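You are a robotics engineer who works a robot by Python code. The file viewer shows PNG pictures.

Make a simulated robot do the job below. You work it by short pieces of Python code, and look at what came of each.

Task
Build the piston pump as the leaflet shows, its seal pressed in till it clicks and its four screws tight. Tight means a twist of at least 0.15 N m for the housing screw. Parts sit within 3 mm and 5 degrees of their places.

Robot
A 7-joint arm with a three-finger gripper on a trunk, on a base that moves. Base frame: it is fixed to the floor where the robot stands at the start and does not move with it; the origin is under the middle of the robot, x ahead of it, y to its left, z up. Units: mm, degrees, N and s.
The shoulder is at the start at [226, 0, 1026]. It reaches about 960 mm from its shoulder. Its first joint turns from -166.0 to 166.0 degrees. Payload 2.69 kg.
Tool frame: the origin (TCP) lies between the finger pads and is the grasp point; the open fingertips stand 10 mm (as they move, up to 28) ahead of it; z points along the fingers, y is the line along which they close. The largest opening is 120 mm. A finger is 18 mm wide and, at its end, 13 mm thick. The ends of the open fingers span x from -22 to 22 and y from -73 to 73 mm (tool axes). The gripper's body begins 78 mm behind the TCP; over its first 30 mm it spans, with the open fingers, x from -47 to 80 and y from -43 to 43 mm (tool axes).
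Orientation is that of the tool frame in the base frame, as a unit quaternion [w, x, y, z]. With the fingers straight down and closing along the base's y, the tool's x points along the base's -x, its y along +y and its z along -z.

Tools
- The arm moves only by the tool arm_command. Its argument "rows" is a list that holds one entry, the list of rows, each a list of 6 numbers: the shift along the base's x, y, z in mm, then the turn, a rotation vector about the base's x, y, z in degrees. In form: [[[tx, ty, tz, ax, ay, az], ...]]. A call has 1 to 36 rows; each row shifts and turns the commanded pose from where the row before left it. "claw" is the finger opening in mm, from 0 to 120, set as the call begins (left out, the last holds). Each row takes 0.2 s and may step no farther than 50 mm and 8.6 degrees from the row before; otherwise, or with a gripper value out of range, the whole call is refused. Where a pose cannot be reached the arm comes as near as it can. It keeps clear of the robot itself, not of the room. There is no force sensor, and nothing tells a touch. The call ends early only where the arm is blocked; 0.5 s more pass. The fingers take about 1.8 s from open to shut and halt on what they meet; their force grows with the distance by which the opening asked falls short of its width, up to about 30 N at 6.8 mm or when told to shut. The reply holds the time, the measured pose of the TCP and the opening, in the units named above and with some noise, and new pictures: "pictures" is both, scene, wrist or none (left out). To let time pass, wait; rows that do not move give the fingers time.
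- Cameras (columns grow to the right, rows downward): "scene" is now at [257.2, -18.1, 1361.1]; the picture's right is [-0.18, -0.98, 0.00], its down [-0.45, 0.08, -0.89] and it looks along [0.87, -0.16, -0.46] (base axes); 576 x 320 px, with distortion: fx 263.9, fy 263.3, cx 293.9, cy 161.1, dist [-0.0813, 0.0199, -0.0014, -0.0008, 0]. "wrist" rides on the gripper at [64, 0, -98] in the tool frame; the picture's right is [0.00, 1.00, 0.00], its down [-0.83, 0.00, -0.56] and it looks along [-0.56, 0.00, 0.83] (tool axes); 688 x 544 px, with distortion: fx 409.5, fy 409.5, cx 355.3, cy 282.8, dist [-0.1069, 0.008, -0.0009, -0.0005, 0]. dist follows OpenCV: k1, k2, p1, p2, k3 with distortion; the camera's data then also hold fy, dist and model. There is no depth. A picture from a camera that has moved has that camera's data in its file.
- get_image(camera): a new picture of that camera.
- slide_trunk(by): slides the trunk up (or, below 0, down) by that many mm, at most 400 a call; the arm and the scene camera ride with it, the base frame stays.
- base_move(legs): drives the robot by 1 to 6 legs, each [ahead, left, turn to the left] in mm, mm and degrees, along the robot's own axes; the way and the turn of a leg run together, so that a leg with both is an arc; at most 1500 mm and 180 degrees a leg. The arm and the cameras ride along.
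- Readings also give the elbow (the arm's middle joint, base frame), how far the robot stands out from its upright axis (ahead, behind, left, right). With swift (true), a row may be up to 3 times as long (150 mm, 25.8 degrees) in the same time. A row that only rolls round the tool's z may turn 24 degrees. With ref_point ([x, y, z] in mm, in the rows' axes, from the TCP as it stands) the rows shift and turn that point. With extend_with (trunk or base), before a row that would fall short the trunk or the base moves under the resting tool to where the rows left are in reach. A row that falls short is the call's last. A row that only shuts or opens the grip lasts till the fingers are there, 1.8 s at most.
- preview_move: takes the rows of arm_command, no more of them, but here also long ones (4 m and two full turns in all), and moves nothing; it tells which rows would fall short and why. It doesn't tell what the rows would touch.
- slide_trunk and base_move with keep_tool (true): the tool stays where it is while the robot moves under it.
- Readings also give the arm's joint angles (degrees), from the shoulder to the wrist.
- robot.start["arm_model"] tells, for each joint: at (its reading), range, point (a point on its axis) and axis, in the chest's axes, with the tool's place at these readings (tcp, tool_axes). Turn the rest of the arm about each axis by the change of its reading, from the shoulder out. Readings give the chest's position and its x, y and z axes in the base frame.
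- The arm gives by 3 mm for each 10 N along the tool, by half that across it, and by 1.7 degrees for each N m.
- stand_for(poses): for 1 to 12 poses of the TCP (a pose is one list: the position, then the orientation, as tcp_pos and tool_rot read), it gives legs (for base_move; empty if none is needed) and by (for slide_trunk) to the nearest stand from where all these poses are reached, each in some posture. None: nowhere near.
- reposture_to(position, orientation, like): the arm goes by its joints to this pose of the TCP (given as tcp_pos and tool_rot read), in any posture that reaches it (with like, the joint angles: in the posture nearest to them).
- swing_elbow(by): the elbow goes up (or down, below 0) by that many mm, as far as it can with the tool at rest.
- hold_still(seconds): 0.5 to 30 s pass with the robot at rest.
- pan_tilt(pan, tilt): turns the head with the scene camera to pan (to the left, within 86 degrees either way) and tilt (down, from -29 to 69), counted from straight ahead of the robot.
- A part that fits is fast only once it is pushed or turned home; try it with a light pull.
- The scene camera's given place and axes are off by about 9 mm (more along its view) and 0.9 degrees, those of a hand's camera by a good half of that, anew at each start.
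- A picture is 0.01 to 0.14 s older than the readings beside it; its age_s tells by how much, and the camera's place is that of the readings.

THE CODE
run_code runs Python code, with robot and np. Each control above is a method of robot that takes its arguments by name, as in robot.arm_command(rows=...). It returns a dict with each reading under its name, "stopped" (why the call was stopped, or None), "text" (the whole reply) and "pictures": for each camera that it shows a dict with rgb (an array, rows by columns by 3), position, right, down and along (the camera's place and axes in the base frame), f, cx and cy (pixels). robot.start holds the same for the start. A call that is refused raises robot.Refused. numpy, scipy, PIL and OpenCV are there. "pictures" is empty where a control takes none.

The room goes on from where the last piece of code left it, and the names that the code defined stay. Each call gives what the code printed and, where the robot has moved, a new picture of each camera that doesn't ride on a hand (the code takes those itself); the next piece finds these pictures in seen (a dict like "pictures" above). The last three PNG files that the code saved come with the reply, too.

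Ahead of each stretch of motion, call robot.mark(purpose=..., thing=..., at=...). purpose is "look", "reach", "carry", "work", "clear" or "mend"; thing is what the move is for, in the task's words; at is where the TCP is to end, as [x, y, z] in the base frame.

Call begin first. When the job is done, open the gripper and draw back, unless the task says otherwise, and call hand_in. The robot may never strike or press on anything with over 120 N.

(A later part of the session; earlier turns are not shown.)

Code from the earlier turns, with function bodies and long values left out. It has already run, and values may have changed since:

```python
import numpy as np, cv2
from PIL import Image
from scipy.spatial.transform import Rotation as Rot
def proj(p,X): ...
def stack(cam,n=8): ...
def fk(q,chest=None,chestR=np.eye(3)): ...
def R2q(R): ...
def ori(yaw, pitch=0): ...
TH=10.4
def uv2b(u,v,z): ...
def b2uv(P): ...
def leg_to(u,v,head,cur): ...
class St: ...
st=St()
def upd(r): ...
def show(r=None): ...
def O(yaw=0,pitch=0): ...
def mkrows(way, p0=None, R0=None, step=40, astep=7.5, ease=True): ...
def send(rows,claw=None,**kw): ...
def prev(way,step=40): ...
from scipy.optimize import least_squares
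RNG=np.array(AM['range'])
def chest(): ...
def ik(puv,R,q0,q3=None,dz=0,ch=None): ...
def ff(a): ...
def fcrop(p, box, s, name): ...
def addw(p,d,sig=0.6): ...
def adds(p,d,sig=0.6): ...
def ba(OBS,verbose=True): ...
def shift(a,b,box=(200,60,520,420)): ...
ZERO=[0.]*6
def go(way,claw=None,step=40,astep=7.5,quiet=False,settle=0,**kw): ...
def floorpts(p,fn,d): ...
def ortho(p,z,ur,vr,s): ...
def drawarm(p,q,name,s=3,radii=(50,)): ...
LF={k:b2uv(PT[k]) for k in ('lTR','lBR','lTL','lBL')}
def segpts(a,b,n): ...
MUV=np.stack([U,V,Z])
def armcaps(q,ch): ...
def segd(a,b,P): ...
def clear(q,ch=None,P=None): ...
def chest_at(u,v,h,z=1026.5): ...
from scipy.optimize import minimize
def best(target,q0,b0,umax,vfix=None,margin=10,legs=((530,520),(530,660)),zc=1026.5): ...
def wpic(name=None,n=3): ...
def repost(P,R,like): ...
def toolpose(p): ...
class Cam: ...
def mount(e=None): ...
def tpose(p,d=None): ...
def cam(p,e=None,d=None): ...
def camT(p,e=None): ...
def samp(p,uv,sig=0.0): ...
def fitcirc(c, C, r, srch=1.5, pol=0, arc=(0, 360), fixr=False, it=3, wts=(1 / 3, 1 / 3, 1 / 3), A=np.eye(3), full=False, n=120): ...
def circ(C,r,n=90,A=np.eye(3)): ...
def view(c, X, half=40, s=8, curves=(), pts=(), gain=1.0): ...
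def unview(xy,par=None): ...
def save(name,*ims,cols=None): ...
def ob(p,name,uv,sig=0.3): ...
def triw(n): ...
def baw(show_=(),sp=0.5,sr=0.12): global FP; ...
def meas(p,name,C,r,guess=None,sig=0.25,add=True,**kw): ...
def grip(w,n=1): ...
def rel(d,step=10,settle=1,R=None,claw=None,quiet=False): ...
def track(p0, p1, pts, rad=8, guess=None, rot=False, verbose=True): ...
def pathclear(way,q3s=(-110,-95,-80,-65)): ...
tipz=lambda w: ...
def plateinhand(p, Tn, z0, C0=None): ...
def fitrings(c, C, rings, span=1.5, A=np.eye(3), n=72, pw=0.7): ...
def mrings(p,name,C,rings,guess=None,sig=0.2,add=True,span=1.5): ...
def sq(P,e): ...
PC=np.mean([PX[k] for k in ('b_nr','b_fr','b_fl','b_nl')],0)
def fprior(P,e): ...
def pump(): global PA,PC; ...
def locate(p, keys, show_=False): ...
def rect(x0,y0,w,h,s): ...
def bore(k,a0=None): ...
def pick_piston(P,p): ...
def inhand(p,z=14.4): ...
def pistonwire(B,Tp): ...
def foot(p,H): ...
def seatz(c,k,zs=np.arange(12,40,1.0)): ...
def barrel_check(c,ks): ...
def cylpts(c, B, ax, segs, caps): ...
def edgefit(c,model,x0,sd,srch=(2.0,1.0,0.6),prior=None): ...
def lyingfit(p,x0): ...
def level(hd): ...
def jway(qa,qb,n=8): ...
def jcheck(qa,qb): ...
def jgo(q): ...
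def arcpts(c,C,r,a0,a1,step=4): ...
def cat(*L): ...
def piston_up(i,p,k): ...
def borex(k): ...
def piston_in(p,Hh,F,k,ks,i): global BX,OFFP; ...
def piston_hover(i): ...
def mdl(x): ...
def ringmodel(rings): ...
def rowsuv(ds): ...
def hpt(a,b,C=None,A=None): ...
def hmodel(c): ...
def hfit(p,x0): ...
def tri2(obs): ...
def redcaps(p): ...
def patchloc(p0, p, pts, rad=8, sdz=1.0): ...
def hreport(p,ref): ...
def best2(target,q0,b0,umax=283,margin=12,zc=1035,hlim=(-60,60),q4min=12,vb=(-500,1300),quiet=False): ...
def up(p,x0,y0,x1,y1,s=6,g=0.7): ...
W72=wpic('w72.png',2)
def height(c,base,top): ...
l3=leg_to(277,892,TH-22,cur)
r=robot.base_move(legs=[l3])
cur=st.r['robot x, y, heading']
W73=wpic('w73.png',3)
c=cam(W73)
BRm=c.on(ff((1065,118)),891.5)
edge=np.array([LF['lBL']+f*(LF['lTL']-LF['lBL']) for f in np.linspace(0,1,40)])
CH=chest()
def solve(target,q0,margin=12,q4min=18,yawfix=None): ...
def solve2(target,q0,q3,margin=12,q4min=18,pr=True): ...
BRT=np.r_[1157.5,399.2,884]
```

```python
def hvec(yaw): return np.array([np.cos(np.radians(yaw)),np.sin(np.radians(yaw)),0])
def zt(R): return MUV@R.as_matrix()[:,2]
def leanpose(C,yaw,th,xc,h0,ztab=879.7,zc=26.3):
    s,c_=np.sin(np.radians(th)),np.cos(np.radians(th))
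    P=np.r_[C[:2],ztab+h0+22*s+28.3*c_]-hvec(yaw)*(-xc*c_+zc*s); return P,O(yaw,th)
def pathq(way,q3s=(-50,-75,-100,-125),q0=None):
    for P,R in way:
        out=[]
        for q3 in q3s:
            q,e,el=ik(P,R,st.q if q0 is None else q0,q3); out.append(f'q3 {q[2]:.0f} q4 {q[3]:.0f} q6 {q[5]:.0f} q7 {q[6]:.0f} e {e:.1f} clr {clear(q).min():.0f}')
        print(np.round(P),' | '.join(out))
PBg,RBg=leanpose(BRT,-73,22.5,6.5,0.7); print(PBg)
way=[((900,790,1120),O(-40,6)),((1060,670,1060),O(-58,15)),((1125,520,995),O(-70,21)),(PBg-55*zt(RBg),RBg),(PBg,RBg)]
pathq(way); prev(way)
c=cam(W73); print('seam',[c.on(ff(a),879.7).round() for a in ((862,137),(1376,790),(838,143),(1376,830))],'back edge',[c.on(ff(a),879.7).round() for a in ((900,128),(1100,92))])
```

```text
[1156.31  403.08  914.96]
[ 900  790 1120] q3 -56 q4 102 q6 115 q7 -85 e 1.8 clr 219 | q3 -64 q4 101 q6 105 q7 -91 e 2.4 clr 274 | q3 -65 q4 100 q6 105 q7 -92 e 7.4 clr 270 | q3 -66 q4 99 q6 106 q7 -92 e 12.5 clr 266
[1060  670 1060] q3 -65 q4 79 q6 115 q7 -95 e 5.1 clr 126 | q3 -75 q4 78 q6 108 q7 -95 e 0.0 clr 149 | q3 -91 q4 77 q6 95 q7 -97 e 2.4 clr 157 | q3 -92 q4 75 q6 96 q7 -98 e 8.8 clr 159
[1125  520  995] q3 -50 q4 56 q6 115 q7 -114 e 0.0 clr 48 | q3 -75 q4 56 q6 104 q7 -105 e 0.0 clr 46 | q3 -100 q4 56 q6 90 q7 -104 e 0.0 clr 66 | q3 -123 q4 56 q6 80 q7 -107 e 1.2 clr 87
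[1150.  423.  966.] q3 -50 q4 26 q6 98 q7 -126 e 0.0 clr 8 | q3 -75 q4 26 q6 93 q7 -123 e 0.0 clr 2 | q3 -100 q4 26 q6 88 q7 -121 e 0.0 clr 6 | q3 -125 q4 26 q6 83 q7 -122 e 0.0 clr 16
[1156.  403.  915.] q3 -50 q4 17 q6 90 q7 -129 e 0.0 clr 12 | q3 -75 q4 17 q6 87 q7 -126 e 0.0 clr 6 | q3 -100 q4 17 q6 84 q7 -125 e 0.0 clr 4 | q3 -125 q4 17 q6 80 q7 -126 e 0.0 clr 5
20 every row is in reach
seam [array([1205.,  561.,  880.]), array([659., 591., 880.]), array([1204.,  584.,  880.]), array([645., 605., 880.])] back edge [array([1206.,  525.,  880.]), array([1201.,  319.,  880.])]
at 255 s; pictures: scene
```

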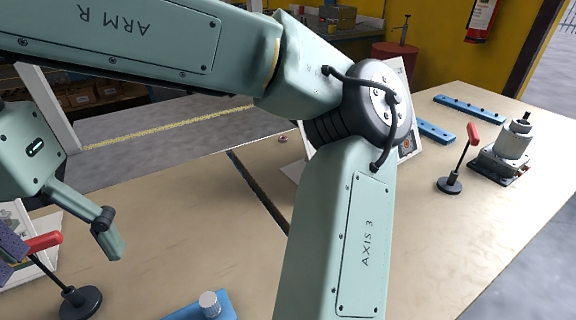

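```python
go(way[:3],claw=48,step=40,settle=2)
print('clear',clear(st.q).round())
S10=stack('scene',5); S10['q']=st.q.copy(); S10['ch']=chest(); Image.fromarray(S10['rgb']).resize((1728,960),Image.BICUBIC).save('a.png')
W74=wpic('w74.png',3)
```

```text
t 258.9 tcp uv [1122.61  519.99  992.5 ] yaw-TH,pitch,roll [-69.9   20.95   0.03] w 47.9 q [27.3, 107.8, -88.8, 57.4, -96.1, 96.1, -103.4] elbow [ 742.  574. 1141.] trunk [-604.0, 9.0] stopped None
   err to cmd [-2.39 -0.01 -2.5 ] [0.06 0.   0.12]
clear [226. 156.  92.  52. 114.  90. 133.]
at 259 s; pictures: scene, a.png, w74.png
```

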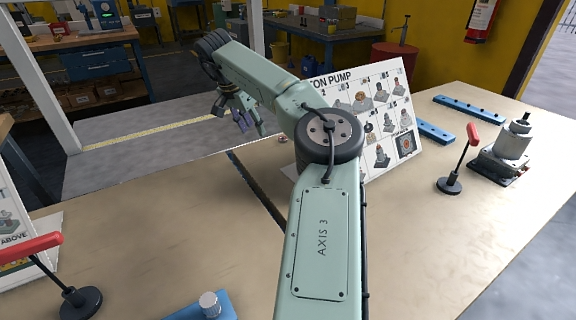

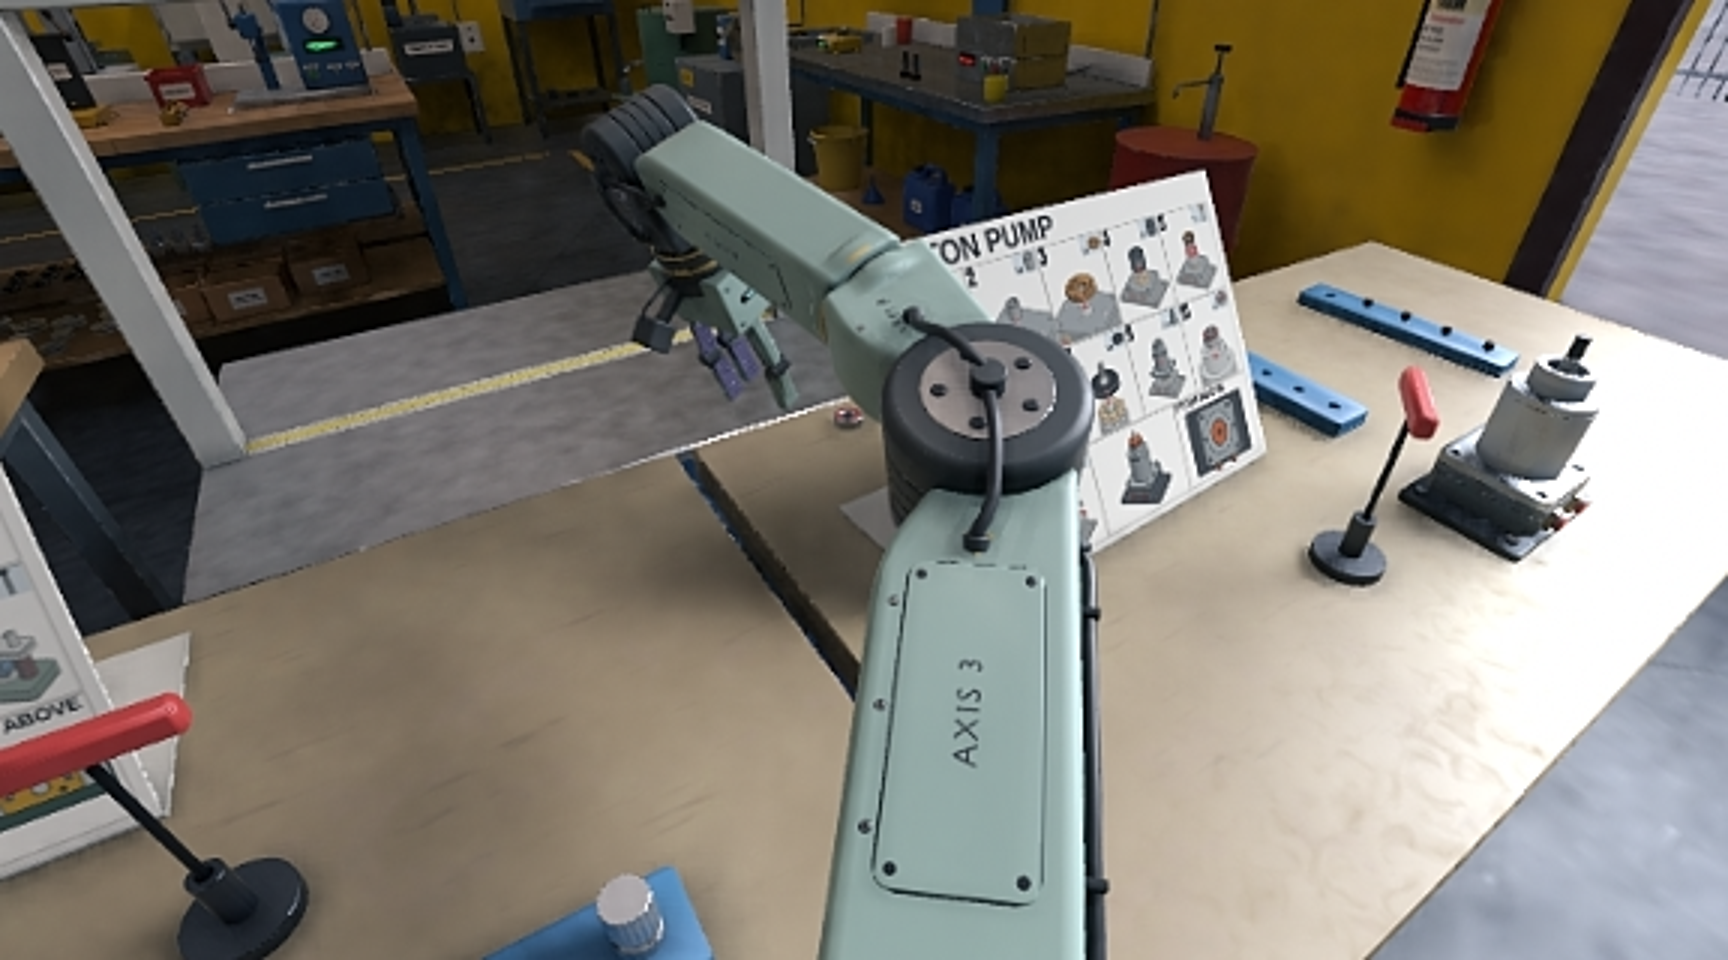

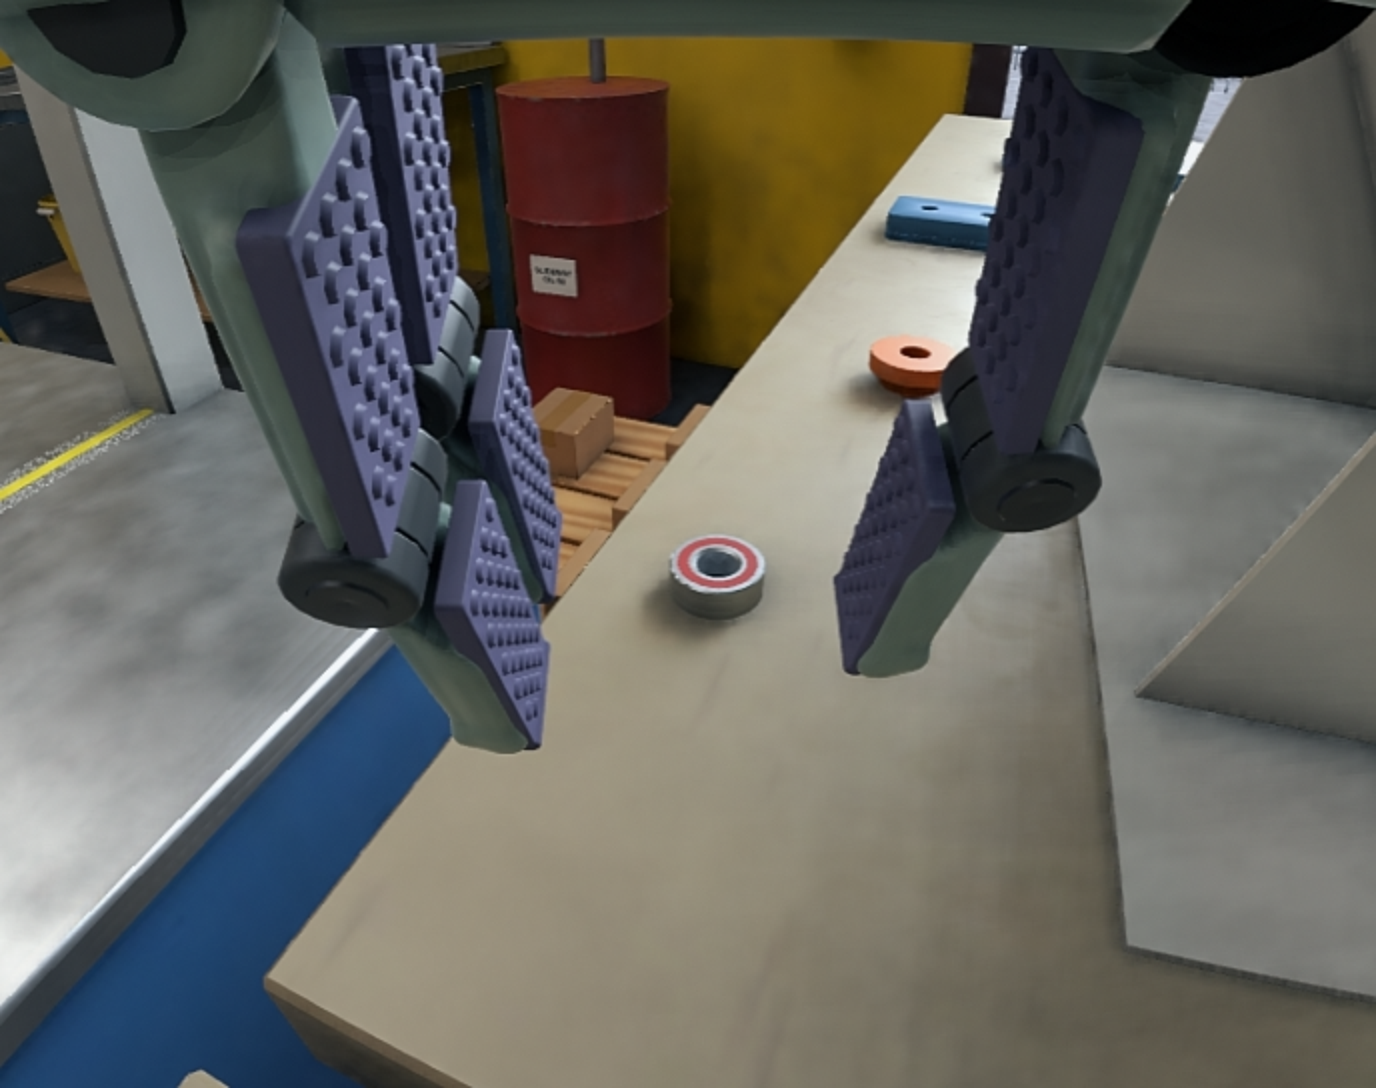

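```python
c=cam(W74)
B0_=c.on(ff((717,563)),890.0); print(B0_)
def bmodel(c):
    def m(x):
        u,v,H,r=x; P=[];N=[]; a0=np.degrees(np.arctan2(c.t[1]-v,c.t[0]-u))
        for rr,z,a,b in ((r,879.7+H-0.4,a0+100,a0+260),(r,879.7+0.3,a0-70,a0+70),(r-0.2,879.7+H-0.4,a0-70,a0+70)):
            th=np.radians(np.linspace(a,b,30)); e=np.c_[np.cos(th),np.sin(th),np.zeros(len(th))]; P.append(e*rr+[u,v,z]); N.append(e)
        a,b=cylpts(c,np.array([u,v,879.7]),np.array([0,0,1.]),[(1,9,r)],[]); P.append(a);N.append(b)
        return np.concatenate(P),np.concatenate(N)
    return m
m=bmodel(c); xb,q_=edgefit(c,m,[B0_[0],B0_[1],10.5,16],[3,3,2,1],srch=(1.5,1,0.7)); print(xb,q_)
print('foot corner',c.on(ff((1128,945)),882),'table corner',c.on(ff((266,980)),879.7),'left edge',c.on(ff((470,1085)),879.7))
imb=view(c,B0_-[0,0,5],(35,35),12,[m(xb)[0]],gain=1.3)
# scene camera from known points
obs=[(LF['lTR'],(1204,171)),(LF['lBR'],(1267,455)),([708.4,147.5,889],(1347,555)),([PC[0],PC[1],1061],(1581,339)),([xb[0],xb[1],890],(848,413)),([1031,486.6,881],(842,505))]
def scam(p,x):
    Rr=Rot.from_rotvec(np.radians(x[3:])).as_matrix(); o=dict(p); o['position']=np.array(p['position'])+x[:3]
    for k in ('right','down','along'): o[k]=Rr@np.array(p[k])
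    return o
f=lambda x:np.r_[np.concatenate([proj(scam(S10,x),uv2b(*P))-((np.array(a)+.5)/3-.5) for P,a in obs])/0.7,x/[9,9,9,1,1,1]]
s=least_squares(f,np.zeros(6)); print(s.x,s.fun[:-6]); SX=s.x; sc=scam(S10,SX)
def forebox(q,ch,a,b,s0=40,s1=200):
    t,T,pts=fk(q,*ch); d=pts[5]-pts[4]; L=np.linalg.norm(d); d/=L; j6=np.cross(d,T[:,2]); j6/=np.linalg.norm(j6); up_=np.cross(d,j6)
    return [np.array([pts[5]-d*s_+j6*a*i+up_*b*k for s_ in np.linspace(s0,s1,30)]) for i in (1,-1) for k in (1,-1)],L,j6,up_
E,L,j6,up_=forebox(S10['q'],S10['ch'],30,40); print(L,MUV@j6,MUV@up_)
x0,y0,sz=180,15,8
im=cv2.resize(S10['rgb'][y0:y0+130,x0:x0+170],None,fx=sz,fy=sz,interpolation=cv2.INTER_CUBIC); im=(255*(im/255.)**0.75).astype(np.uint8)
for k,e in enumerate(E+[uv2b(*LF['lTL'])[None]]):
    for a in (proj(sc,e)-[x0,y0]+.5)*sz-.5: cv2.circle(im,(int(a[0]),int(a[1])),2 if k<4 else 6,[(255,0,0),(0,255,0),(255,0,255),(0,255,255),(255,255,0)][k],-1)
save('a.png',im); save('b.png',imb)
```

```text
[1156.69  399.16  890.  ]
[1156.13  401.27   11.75   15.19] 0.24004522070906648
foot corner [1028.3   490.59  882.  ] table corner [1207.6   564.99  879.7 ] left edge [1154.04  565.59  879.7 ]
[-5.49 -0.11  4.1   0.13  0.41 -1.41] [-0.29  0.2  -0.63 -0.31  0.53 -0.61  0.54  0.66  0.45  0.6  -0.61 -0.5 ]
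244.69805883986908 [-0.1   0.93 -0.35] [-0.23  0.32  0.92]
at 259 s; pictures: a.png, b.png
```

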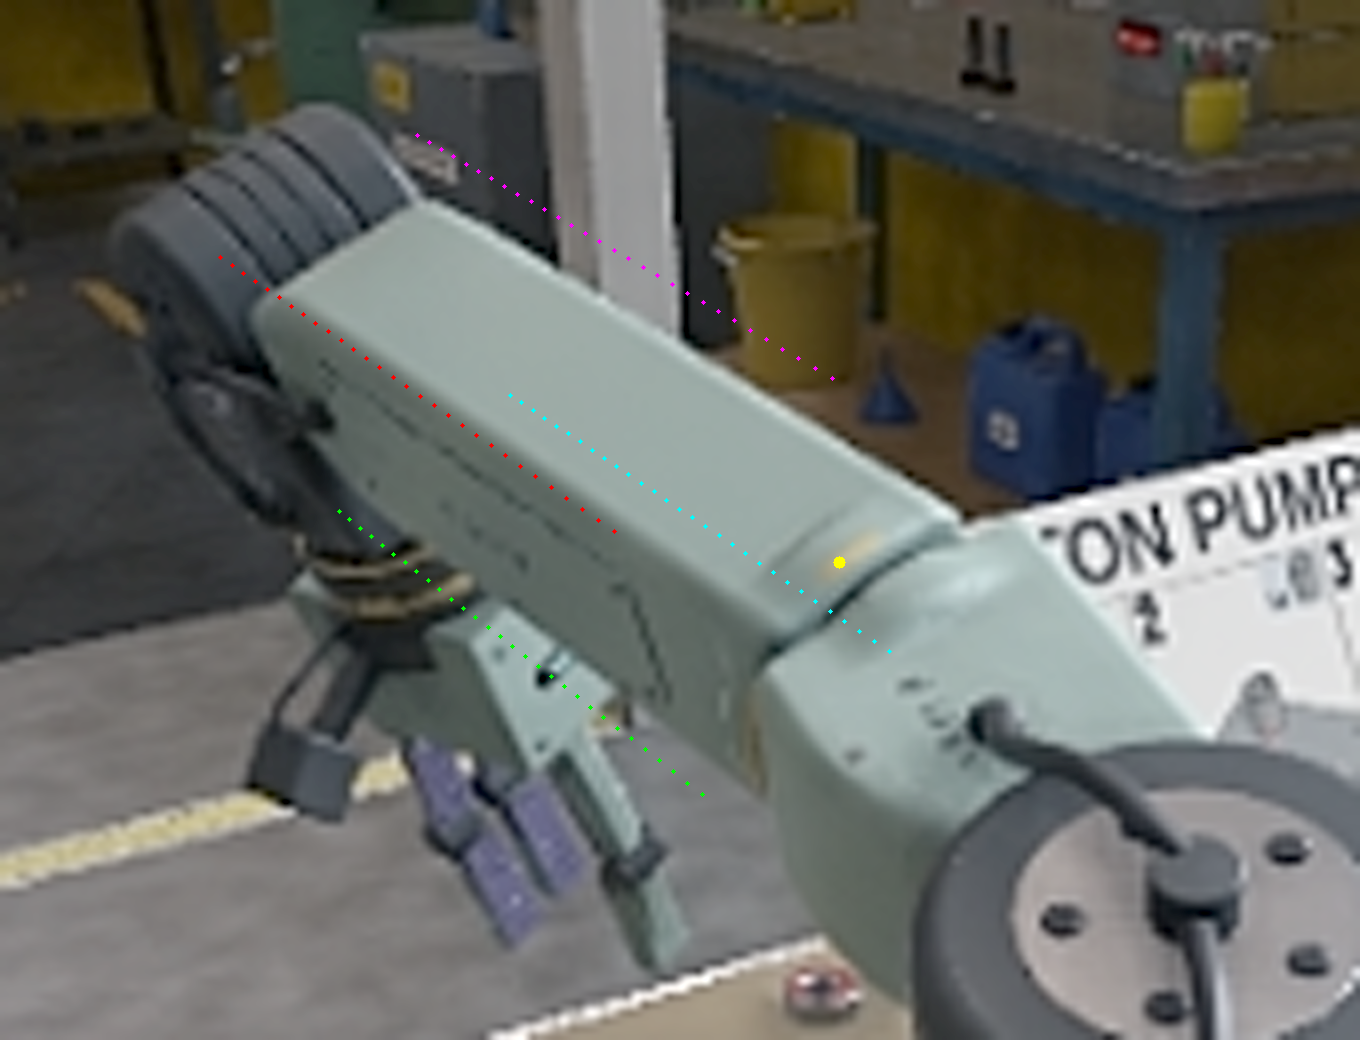

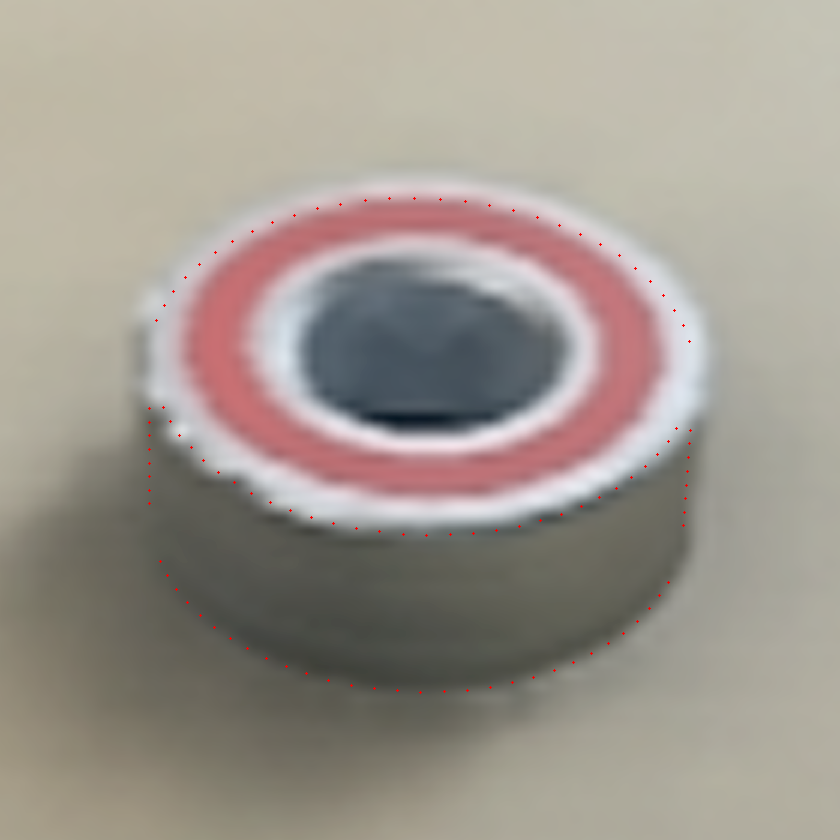

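```python
def fe(x):
    a0,a1,b0,b1=x; t,T,pts=fk(S10['q'],*S10['ch']); d=pts[5]-pts[4]; d/=np.linalg.norm(d); out=[]
    for (i,k),obs_ in (((-1,1),[(430,200),(600,297),(780,410),(900,488)]),((1,1),[(275,310),(480,440),(700,585)]),((1,-1),[(560,650),(640,708),(740,780)])):
        S=np.linspace(30,250,120); f_=(S-50)/170; X=pts[5]-d*S[:,None]+j6*i*(a0+(a1-a0)*f_)[:,None]+up_*k*(b0+(b1-b0)*f_)[:,None]
        uvp=(proj(sc,X)-[x0,y0]+.5)*sz-.5
        for o in obs_:
            j=np.linalg.norm(uvp-o,axis=1).argmin(); j=min(j,118); tv=uvp[j+1]-uvp[j]; tv/=np.linalg.norm(tv); e=uvp[j]-o; out.append(e[0]*tv[1]-e[1]*tv[0])
    return np.r_[np.array(out)/5,(x-[28,28,32,34])/8]
s=least_squares(fe,[28,28,32,34]); print(s.x,s.fun.round(1))
EDGE=np.array([LF['lBL']+f*(LF['lTL']-LF['lBL']) for f in np.linspace(0,1,120)]+[LF['lTL']+f*(LF['lTR']-LF['lTL']) for f in np.linspace(0,1,120)]+[LF['lBR']+f*(LF['lTR']-LF['lBR']) for f in np.linspace(0,1,120)])
def boxclear(q,ch=None,a=30,b=35):
    t,T,pts=fk(q,*(ch or chest())); T=MUV@T; pts=pts@MUV.T; d=pts[5]-pts[4]; L=np.linalg.norm(d); d/=L; j=np.cross(d,T[:,2]); j/=np.linalg.norm(j); u_=np.cross(d,j)
    Y=(EDGE-(pts[4]+pts[5])/2)@np.c_[d,j,u_]; return np.linalg.norm(np.maximum(np.abs(Y)-[L/2,a,b],0),axis=1).min()
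BRT=np.r_[1156.4,400.3,884]
for th in (19,20.5,22):
    PBg,RBg=leanpose(BRT,-73,th,6.5,0.7)
    for P in (PBg-60*hvec(-73)+[0,0,35],PBg-22*hvec(-73)+[0,0,14],PBg):
        q,e,el=ik(P,RBg,st.q,-89); print(th,P.round(),q.round(),round(e,1),'caps',clear(q).round(),'box',boxclear(q).round())
```

```text
[26.31 24.02 26.97 30.83] [ 1.1  0.2  0.9  1.7  0.1 -0.5 -0.3  2.   1.6  1.  -0.2 -0.5 -0.6 -0.4]
19 [1138.  460.  949.] [  23.  102.  -89.   42. -100.   93. -111.] 0.0 caps [202. 129.  56.   3.  87.  84. 138.] box 8.0
19 [1149.  424.  928.] [  17.  100.  -89.   25. -103.   90. -122.] 0.0 caps [190. 122.  42.  -4.  89.  89. 120.] box 7.0
19 [1156.  403.  914.] [  11.   98.  -89.   11. -104.   85. -129.] 5.0 caps [190. 130.  46.   2.  88.  88. 108.] box 16.0
20.5 [1138.  461.  950.] [  24.  102.  -89.   45. -101.   93. -110.] 0.0 caps [203. 130.  57.   5.  87.  84. 139.] box 10.0
20.5 [1149.  424.  929.] [  19.  100.  -89.   30. -104.   89. -119.] 0.0 caps [191. 120.  41.  -6.  88.  88. 121.] box 3.0
20.5 [1155.  403.  915.] [  11.   98.  -89.   11. -105.   85. -129.] 1.9 caps [190. 131.  47.   6.  91.  91. 110.] box 20.0
22 [1138.  461.  950.] [  25.  102.  -89.   47. -103.   93. -108.] 0.0 caps [204. 130.  58.   8.  87.  84. 140.] box 11.0
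22 [1149.  425.  929.] [  21.  100.  -89.   34. -105.   89. -116.] 0.0 caps [191. 119.  41.  -6.  86.  86. 121.] box 1.0
22 [1155.  404.  915.] [  14.   98.  -89.   19. -106.   86. -124.] 0.0 caps [187. 121.  39.  -0.  92.  92. 112.] box 11.0
at 259 s; pictures: none, as the robot has not moved
```

```python
def pathmin(way,q3s=(-75,-89,-105),step=8,p0=None,R0=None,q0=None):
    rows=mkrows([(uv2b(*p),R) for p,R in way],p0=p0,R0=R0,step=step,astep=2,ease=False)
    for q3 in q3s:
        p=(st.cp if p0 is None else p0).copy(); R=st.cR if R0 is None else R0; q=st.q.copy() if q0 is None else q0; o=[]
        for x in rows:
            p=p+x[:3]; R=Rot.from_rotvec(np.radians(x[3:]))*R; q,e,el=ik(b2uv(p),R,q,q3); cl=clear(q); o.append((boxclear(q),e,q[3],np.delete(cl,3).min()))
        o=np.array(o); print(q3,'box',o[:,0].round().astype(int).tolist(),'maxerr',o[:,1].max().round(1),'q4 end',o[-1,2].round(),'others',o[:,3].min().round())
PBg,RBg=leanpose(BRT,-73,22,6.5,0.7); rad=hvec(-28)
H1=PBg+55*hvec(62)+[0,0,32]-12*rad; H2=PBg+[0,0,17]-2*rad+3*hvec(62)
way=[((1165,505,972),RBg),(H1,RBg),(H2,RBg),(PBg,RBg)]
print([np.round(w[0]) for w in way]); pathmin(way); prev(way)
```

```text
[array([1165,  505,  972]), array([1171.,  458.,  947.]), array([1155.,  408.,  932.]), array([1155.,  404.,  915.])]
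-75 box [44, 44, 45, 47, 50, 54, 52, 49, 47, 45, 43, 43, 42, 37, 33, 28, 24, 20, 17, 15, 14, 13] maxerr 0.0 q4 end 19.0 others 36.0
-89 box [50, 48, 48, 48, 50, 54, 51, 48, 45, 43, 42, 41, 40, 35, 30, 26, 22, 18, 15, 13, 12, 11] maxerr 0.0 q4 end 19.0 others 39.0
-105 box [65, 62, 59, 58, 57, 58, 55, 51, 48, 45, 43, 41, 40, 35, 31, 26, 22, 18, 15, 13, 11, 10] maxerr 0.0 q4 end 19.0 others 45.0
6 every row is in reach
at 259 s; pictures: scene
```

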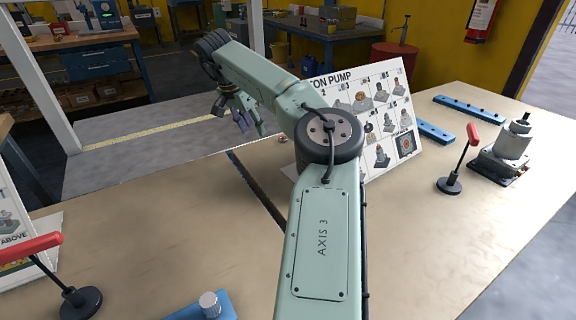

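```python
go(way[:2],step=25,quiet=True); print('box',boxclear(st.q).round(),st.q)
go([(H2+[0,0,2],RBg)],step=14,settle=2); print('box',boxclear(st.q).round())
W75=wpic('w75.png',4); c=cam(W75); t,R=tpose(W75); print('tool',t,'tool-cmd',t-b2uv(st.cp))
Cr,r_,q_=fitcirc(c,[1156.4,400.3,891.7],13.4,2.5); print('red outer',Cr,r_,q_)
Ci,r_,q_=fitcirc(c,Cr,10,1.2); print('red inner',Ci,r_,q_)
save('a.png',view(c,Cr-[0,0,5],(60,60),7,[circ(Cr,16),circ(Cr-[0,0,12],16),circ(Cr,13.4)],gain=1.3))
```

```text
box 37.0 [  13.1  102.1  -94.3   25.  -100.6   89.1 -118.3]
t 262.1 tcp uv [1152.8   407.49  932.2 ] yaw-TH,pitch,roll [-72.7   22.05  -0.15] w 47.9 q [13.5, 100.6, -94.5, 17.6, -100.6, 86.1, -125.5] elbow [ 800.  631. 1091.] trunk [-604.0, 9.0] stopped None
   err to cmd [-2.13 -0.05 -1.68] [-0.1   0.1   0.25]
box 10.0
tool [1153.7   406.78  932.59] tool-cmd [-1.22 -0.77 -1.29]
red outer [1156.15  400.94  891.7 ] 13.427032921209907 0.03279065336703545
red inner [1156.15  400.91  891.7 ] 9.732789498793297 0.02577933536976218
at 262 s; pictures: scene, w75.png, a.png
```

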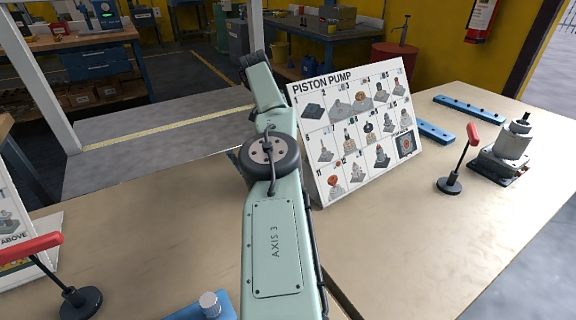

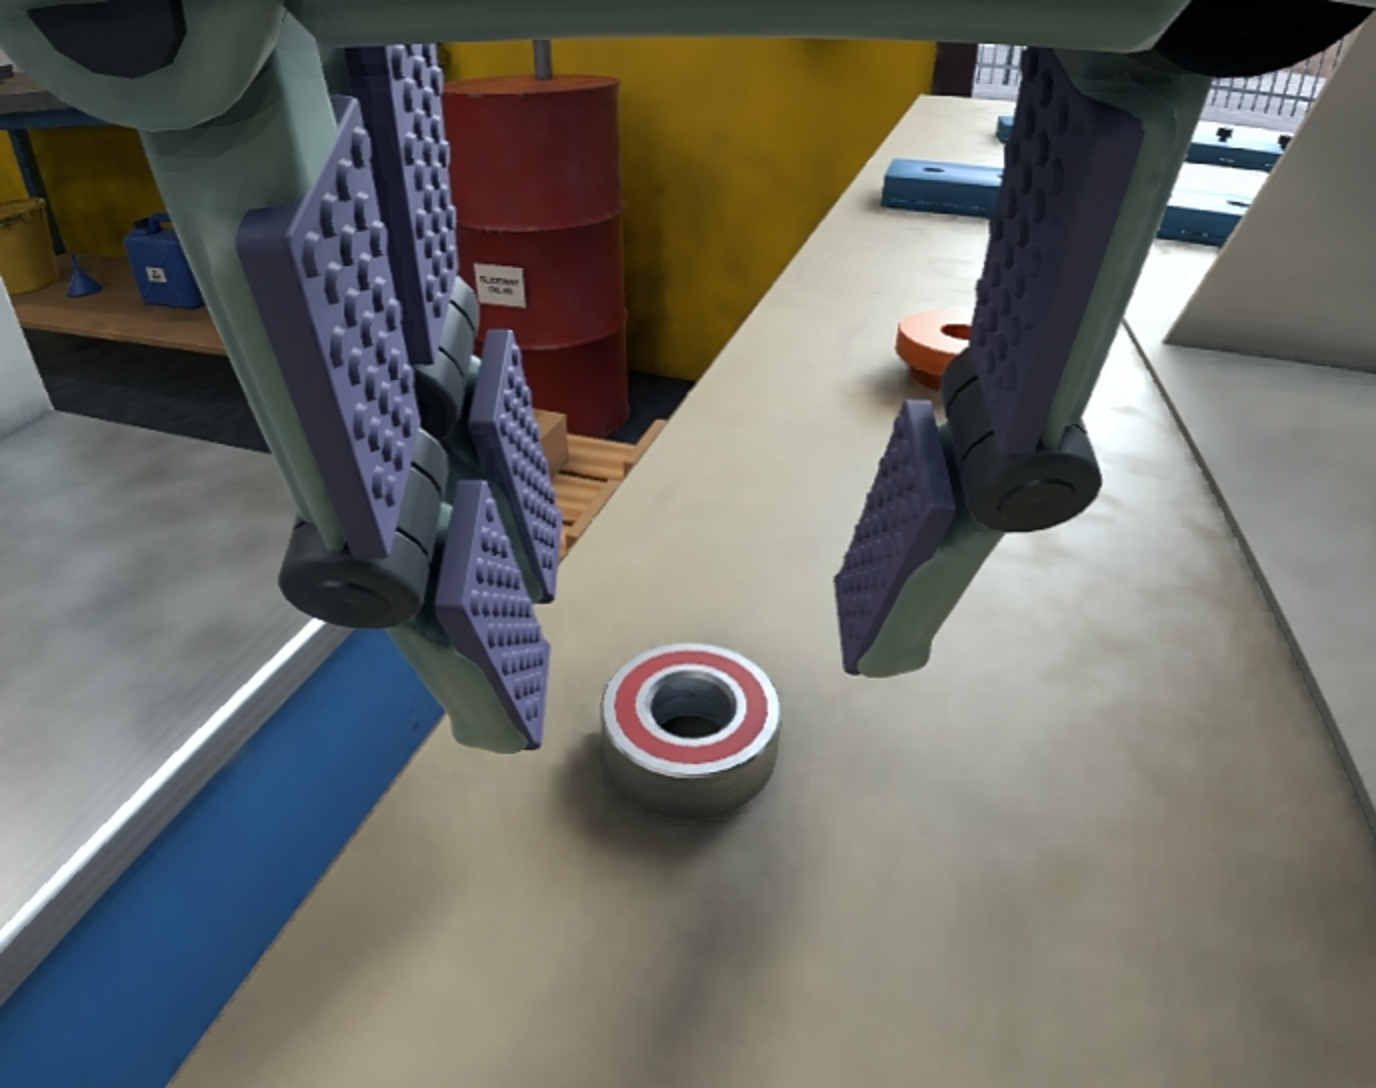

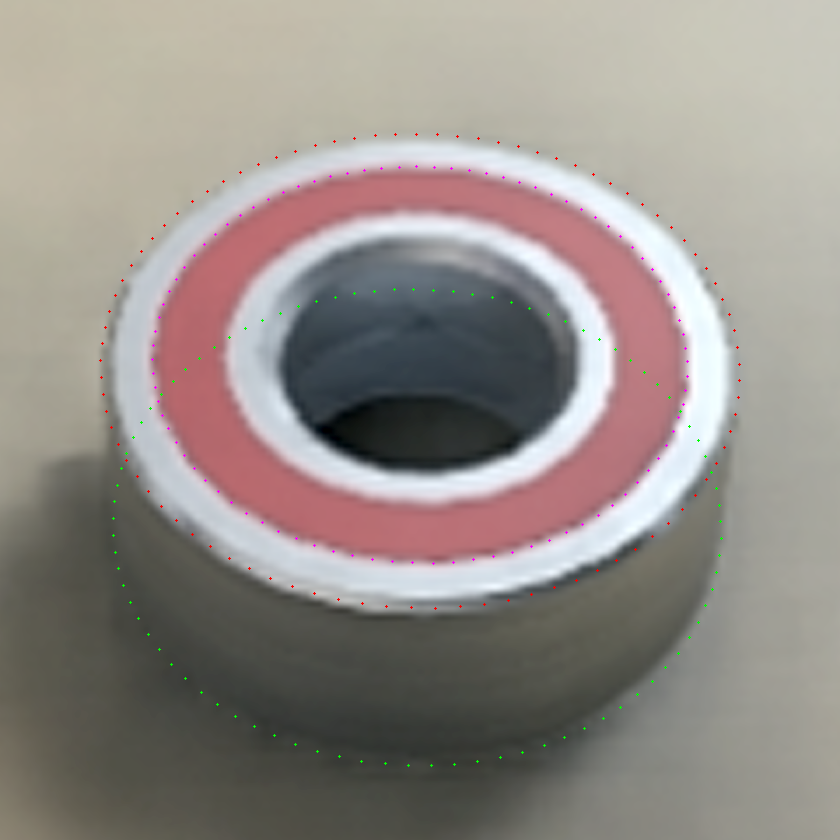

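```python
BRR=[(13.43,0),(9.73,0)]
ob_=[]
for p in (W74,W75):
    c=cam(p); C2,s=fitrings(c,[1156.3,400.6,891.7],BRR,2.5); print(C2); ob_.append((c.t,(C2-c.t)/np.linalg.norm(C2-c.t)))
A=sum(np.eye(3)-np.outer(d,d) for o,d in ob_); b=sum((np.eye(3)-np.outer(d,d))@o for o,d in ob_); print('tri',np.linalg.solve(A,b),'angle',np.degrees(np.arccos(ob_[0][1]@ob_[1][1])))
for p in (W74,W75):
    print([round(fitcirc(cam(p),fitrings(cam(p),[1156.3,400.6,891.7],BRR,2.5)[0],r,0.8)[1],3) for r in (13.4,9.7)],np.linalg.norm(cam(p).t-Cr))
S11=stack('scene',6); sc=scam(S11,SX); x0,y0,sz=225,45,10
im=cv2.resize(S11['rgb'][y0:y0+110,x0:x0+110],None,fx=sz,fy=sz,interpolation=cv2.INTER_CUBIC); im=(255*(im/255.)**0.75).astype(np.uint8)
E,L,j6,up_=forebox(st.q,chest(),26,30,50,240)
for k,e in enumerate(E+[uv2b(*LF['lTL'])[None]]):
    for a in (proj(sc,e)-[x0,y0]+.5)*sz-.5: cv2.circle(im,(int(a[0]),int(a[1])),2 if k<4 else 5,[(255,0,0),(0,255,0),(255,0,255),(0,255,255),(255,255,0)][k],-1)
save('a.png',im)
```

```text
[1156.29  400.5   891.7 ]
[1156.14  400.93  891.7 ]
tri [1155.8   402.15  893.05] angle 8.6851020901053
[np.float64(13.448), np.float64(9.804)] 274.6479681241458
[np.float64(13.427), np.float64(9.733)] 146.88258520172906
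at 262 s; pictures: a.png
```

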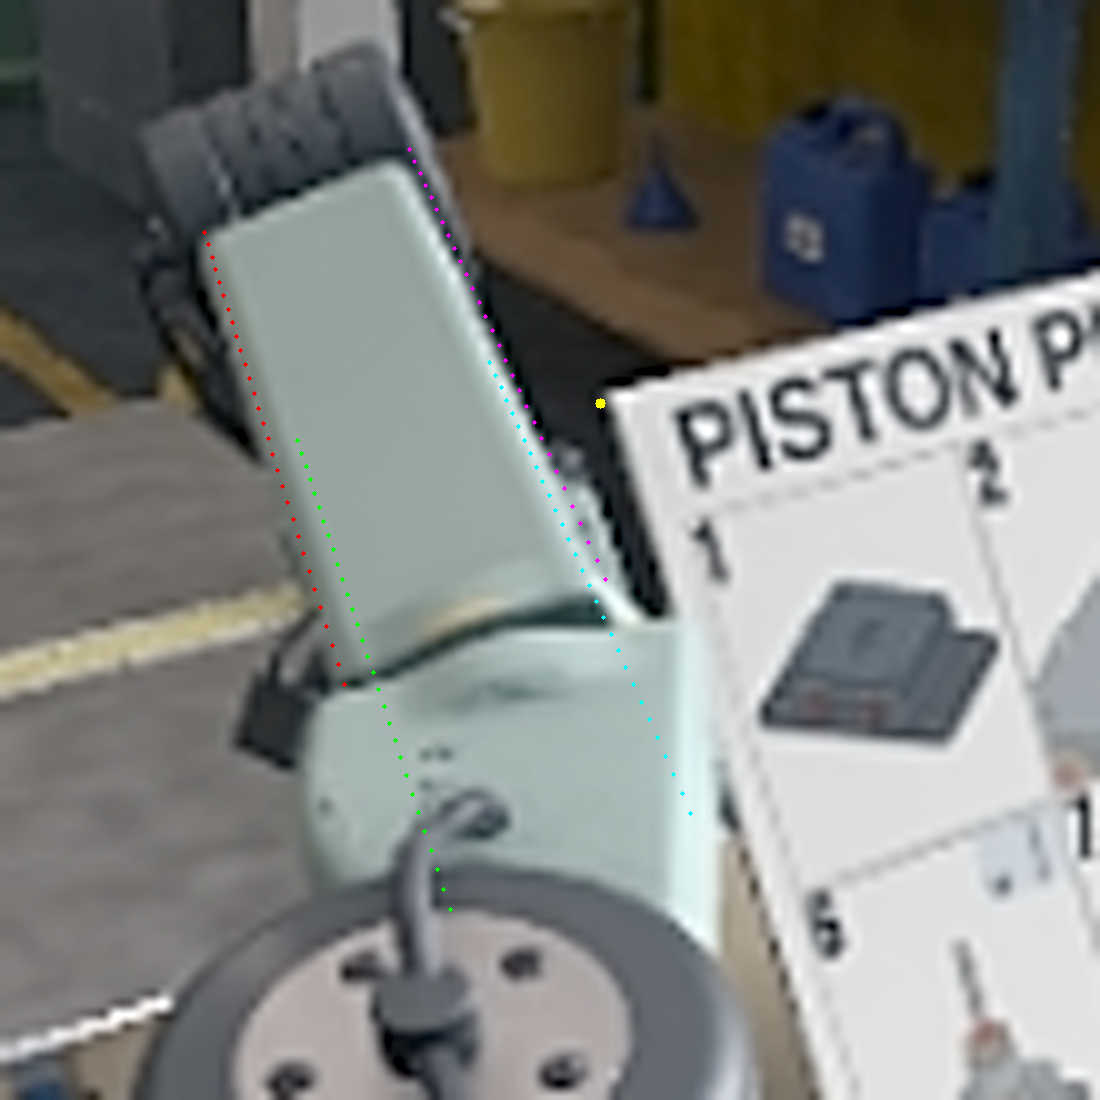

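```python
PBg,RBg=leanpose(np.array([1156.15,400.93]),-73,22,6.5,1.0); cmd=PBg-np.array([-1.22,-0.77,-1.29]); print(PBg,cmd)
go([(cmd,RBg)],step=7,settle=2); print('box',boxclear(st.q).round())
W76=wpic('w76.png',4); c=cam(W76); t,R=tpose(W76); print('tool',t,'tool-cmd',t-b2uv(st.cp))
C2,s=fitrings(c,[1156.15,400.93,891.7],BRR,2.5); print(C2,[round(fitcirc(c,C2,r,0.8)[1],3) for r in (13.4,9.7)],'top in tool',R.T@(C2-t),'up in tool',R[2])
print(track(W75,W76,[[1156.15,400.93,891.7]],rad=15))
```

```text
[1155.03  404.59  915.18] [1156.25  405.36  916.47]
t 263.4 tcp uv [1154.43  405.87  915.1 ] yaw-TH,pitch,roll [-72.68  22.1   -0.25] w 47.9 q [14.2, 99.3, -94.8, 18.9, -100.8, 84.9, -124.5] elbow [ 799.  627. 1080.] trunk [-604.0, 9.0] stopped None
   err to cmd [-1.82  0.51 -1.37] [-0.2   0.16  0.23]
box 11.0
tool [1154.94  405.37  915.43] tool-cmd [-1.32  0.01 -1.04]
[1156.09  401.49  891.7 ] [np.float64(13.455), np.float64(9.725)] top in tool [ 5.17  0.01 23.52] up in tool [-0.38 -0.   -0.93]
cmd shift [  1.33  -2.19 -17.41] true minus cmd [ 0.03 -0.07  0.02] rms 0.13
[ 0.03 -0.07  0.02]
at 263 s; pictures: scene, w76.png
```

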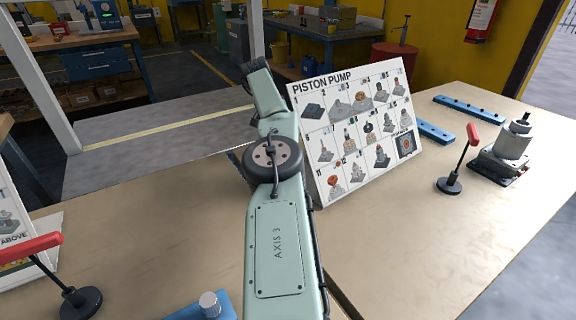

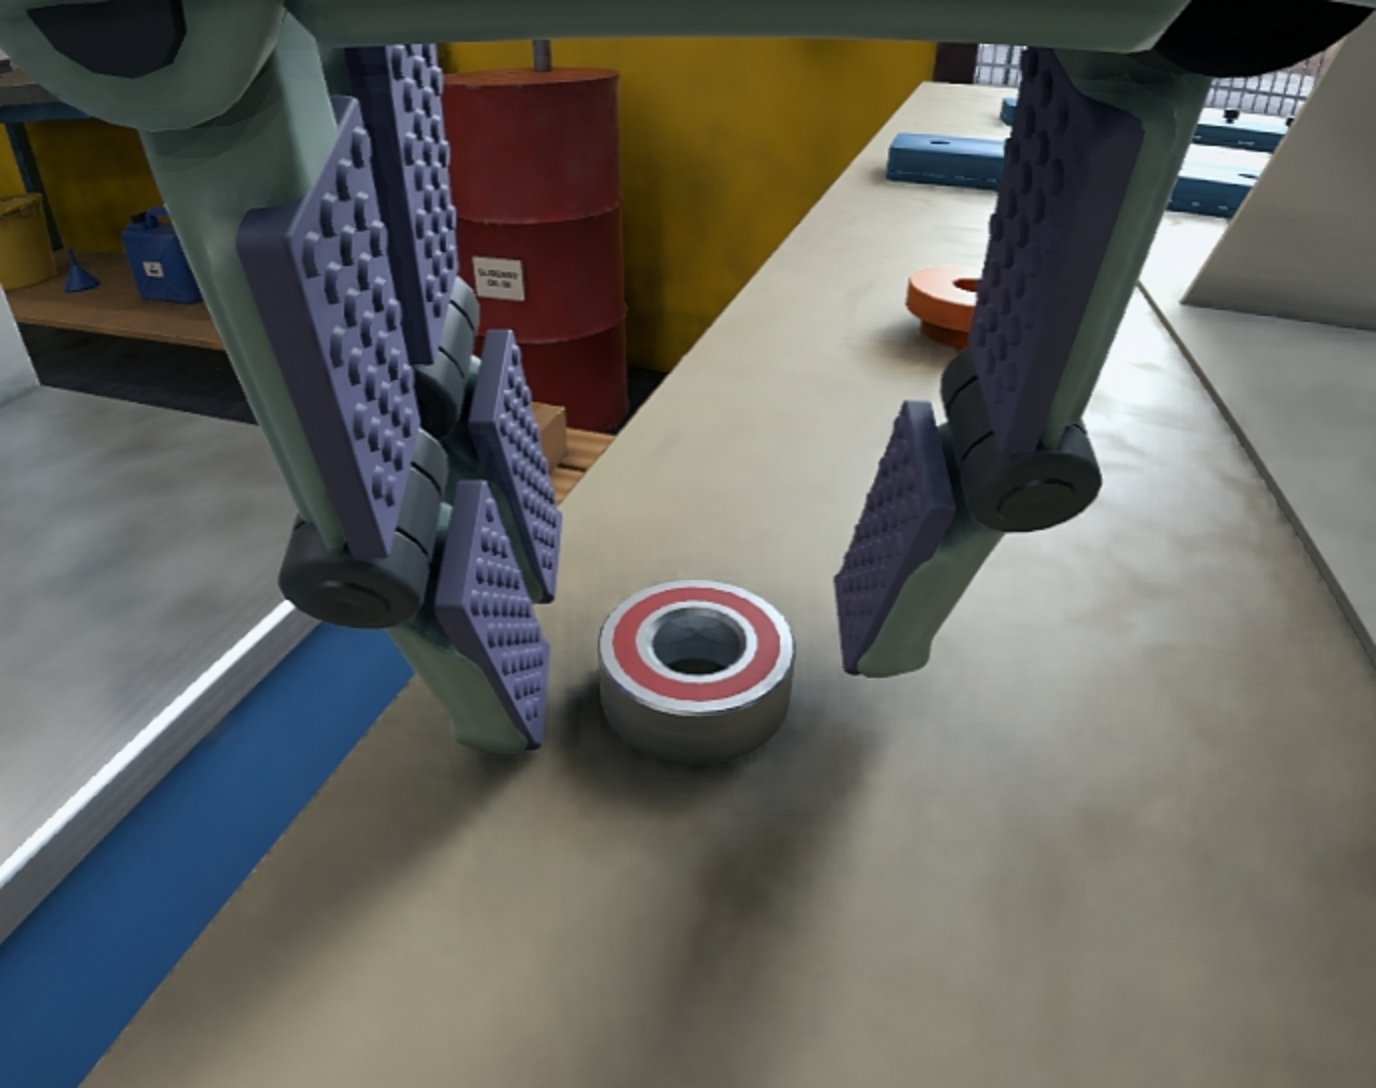

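```python
send(rowsuv([(0,0,-1.0)])+[ZERO],claw=27.3); show()
W77=wpic('w77.png',4)
BRM=ringmodel([(13.44,0,0,360),(9.73,0,0,360)])
def bfit(p,x0):
    x,q=edgefit(camT(p),BRM,x0,[5,5,5,20,20],srch=(1.5,0.8,0.5,0.4)); return x,q
for p in (W76,W77):
    x,q_=bfit(p,[5.2,0,23,0,22]); p['bx']=x; print(x,q_)
```

```text
t 264.0 tcp uv [1155.67  405.95  915.  ] yaw-TH,pitch,roll [-72.68  22.1   -0.25] w 32.1 q [14.2, 99.3, -94.8, 19.1, -100.8, 84.9, -124.4] elbow [ 799.  627. 1085.] trunk [-604.0, 9.0] stopped None
[ 5.21  0.04 23.42 -0.29 22.18] 0.08309007271089407
[ 4.89  0.07 23.68 -0.25 22.19] 0.10095217169336507
at 264 s; pictures: scene, w77.png
```

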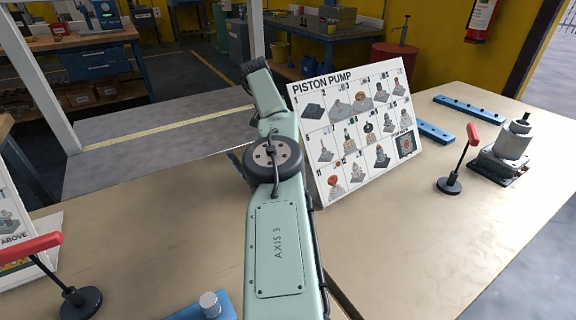

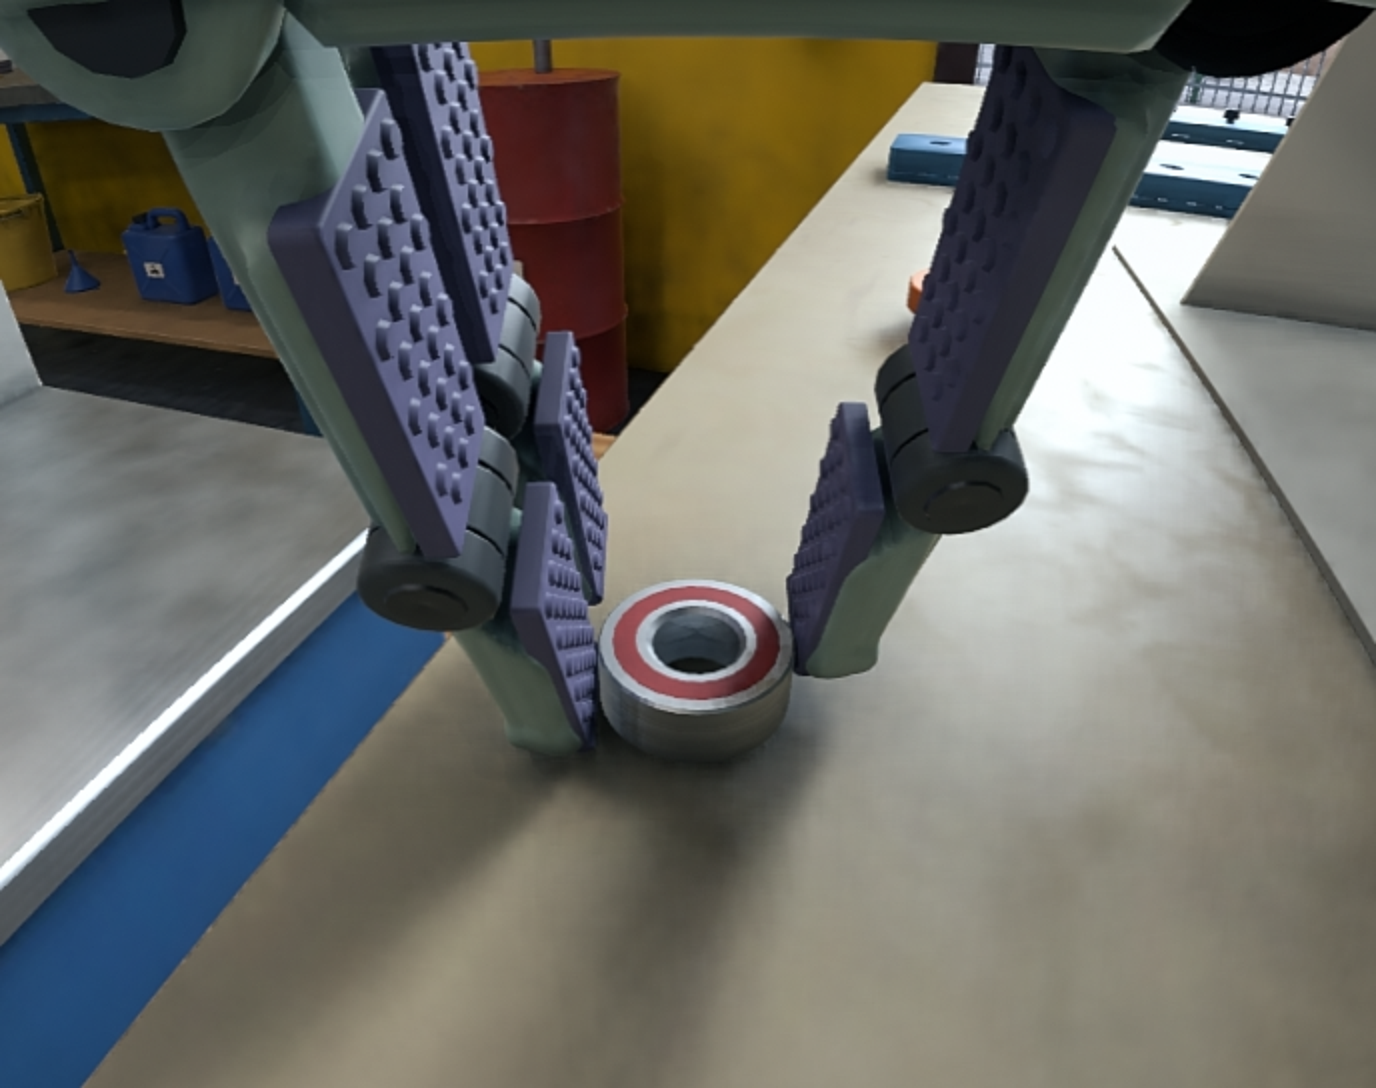

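```python
robot.mark(purpose='carry',thing='ball bearing',at=list(map(float,uv2b(671.5,-69,1066))))
P=b2uv(st.cp)
way=[(P+[0,1,7],RBg),(P+[0,0,12]+8*hvec(62)-1.5*rad,RBg)]
go(way,step=4,quiet=True)
way=[(P+[0,0,14]+42*hvec(66)-4*rad,RBg),(P+[-12,105,16],RBg)]
pathmin(way,q3s=(-85,-95,-105))
go(way,step=20,settle=1); print('box',boxclear(st.q).round())
W78=wpic('w78.png',4); x,q_=bfit(W78,W77['bx']); W78['bx']=x; print(x,q_)
```

```text
-85 box [22, 25, 29, 33, 33, 30, 29, 28, 29, 30, 32, 34, 36, 38] maxerr 0.0 q4 end 54.0 others 46.0
-95 box [21, 24, 28, 32, 33, 30, 29, 29, 30, 31, 33, 36, 39, 42] maxerr 0.0 q4 end 54.0 others 50.0
-105 box [21, 25, 28, 33, 33, 31, 30, 31, 32, 34, 37, 40, 43, 46] maxerr 0.0 q4 end 54.0 others 53.0
t 267.2 tcp uv [1141.97  510.24  928.3 ] yaw-TH,pitch,roll [-72.77  21.75  -0.32] w 32.1 q [24.4, 103.2, -93.2, 53.9, -98.9, 91.5, -100.6] elbow [ 758.  577. 1108.] trunk [-604.0, 9.0] stopped None
   err to cmd [-2.28 -0.12 -3.17] [0.09 0.38 0.12]
box 39.0
[ 4.92  0.09 23.62 -0.26 22.22] 0.09999852675971321
at 267 s; pictures: scene, w78.png
```

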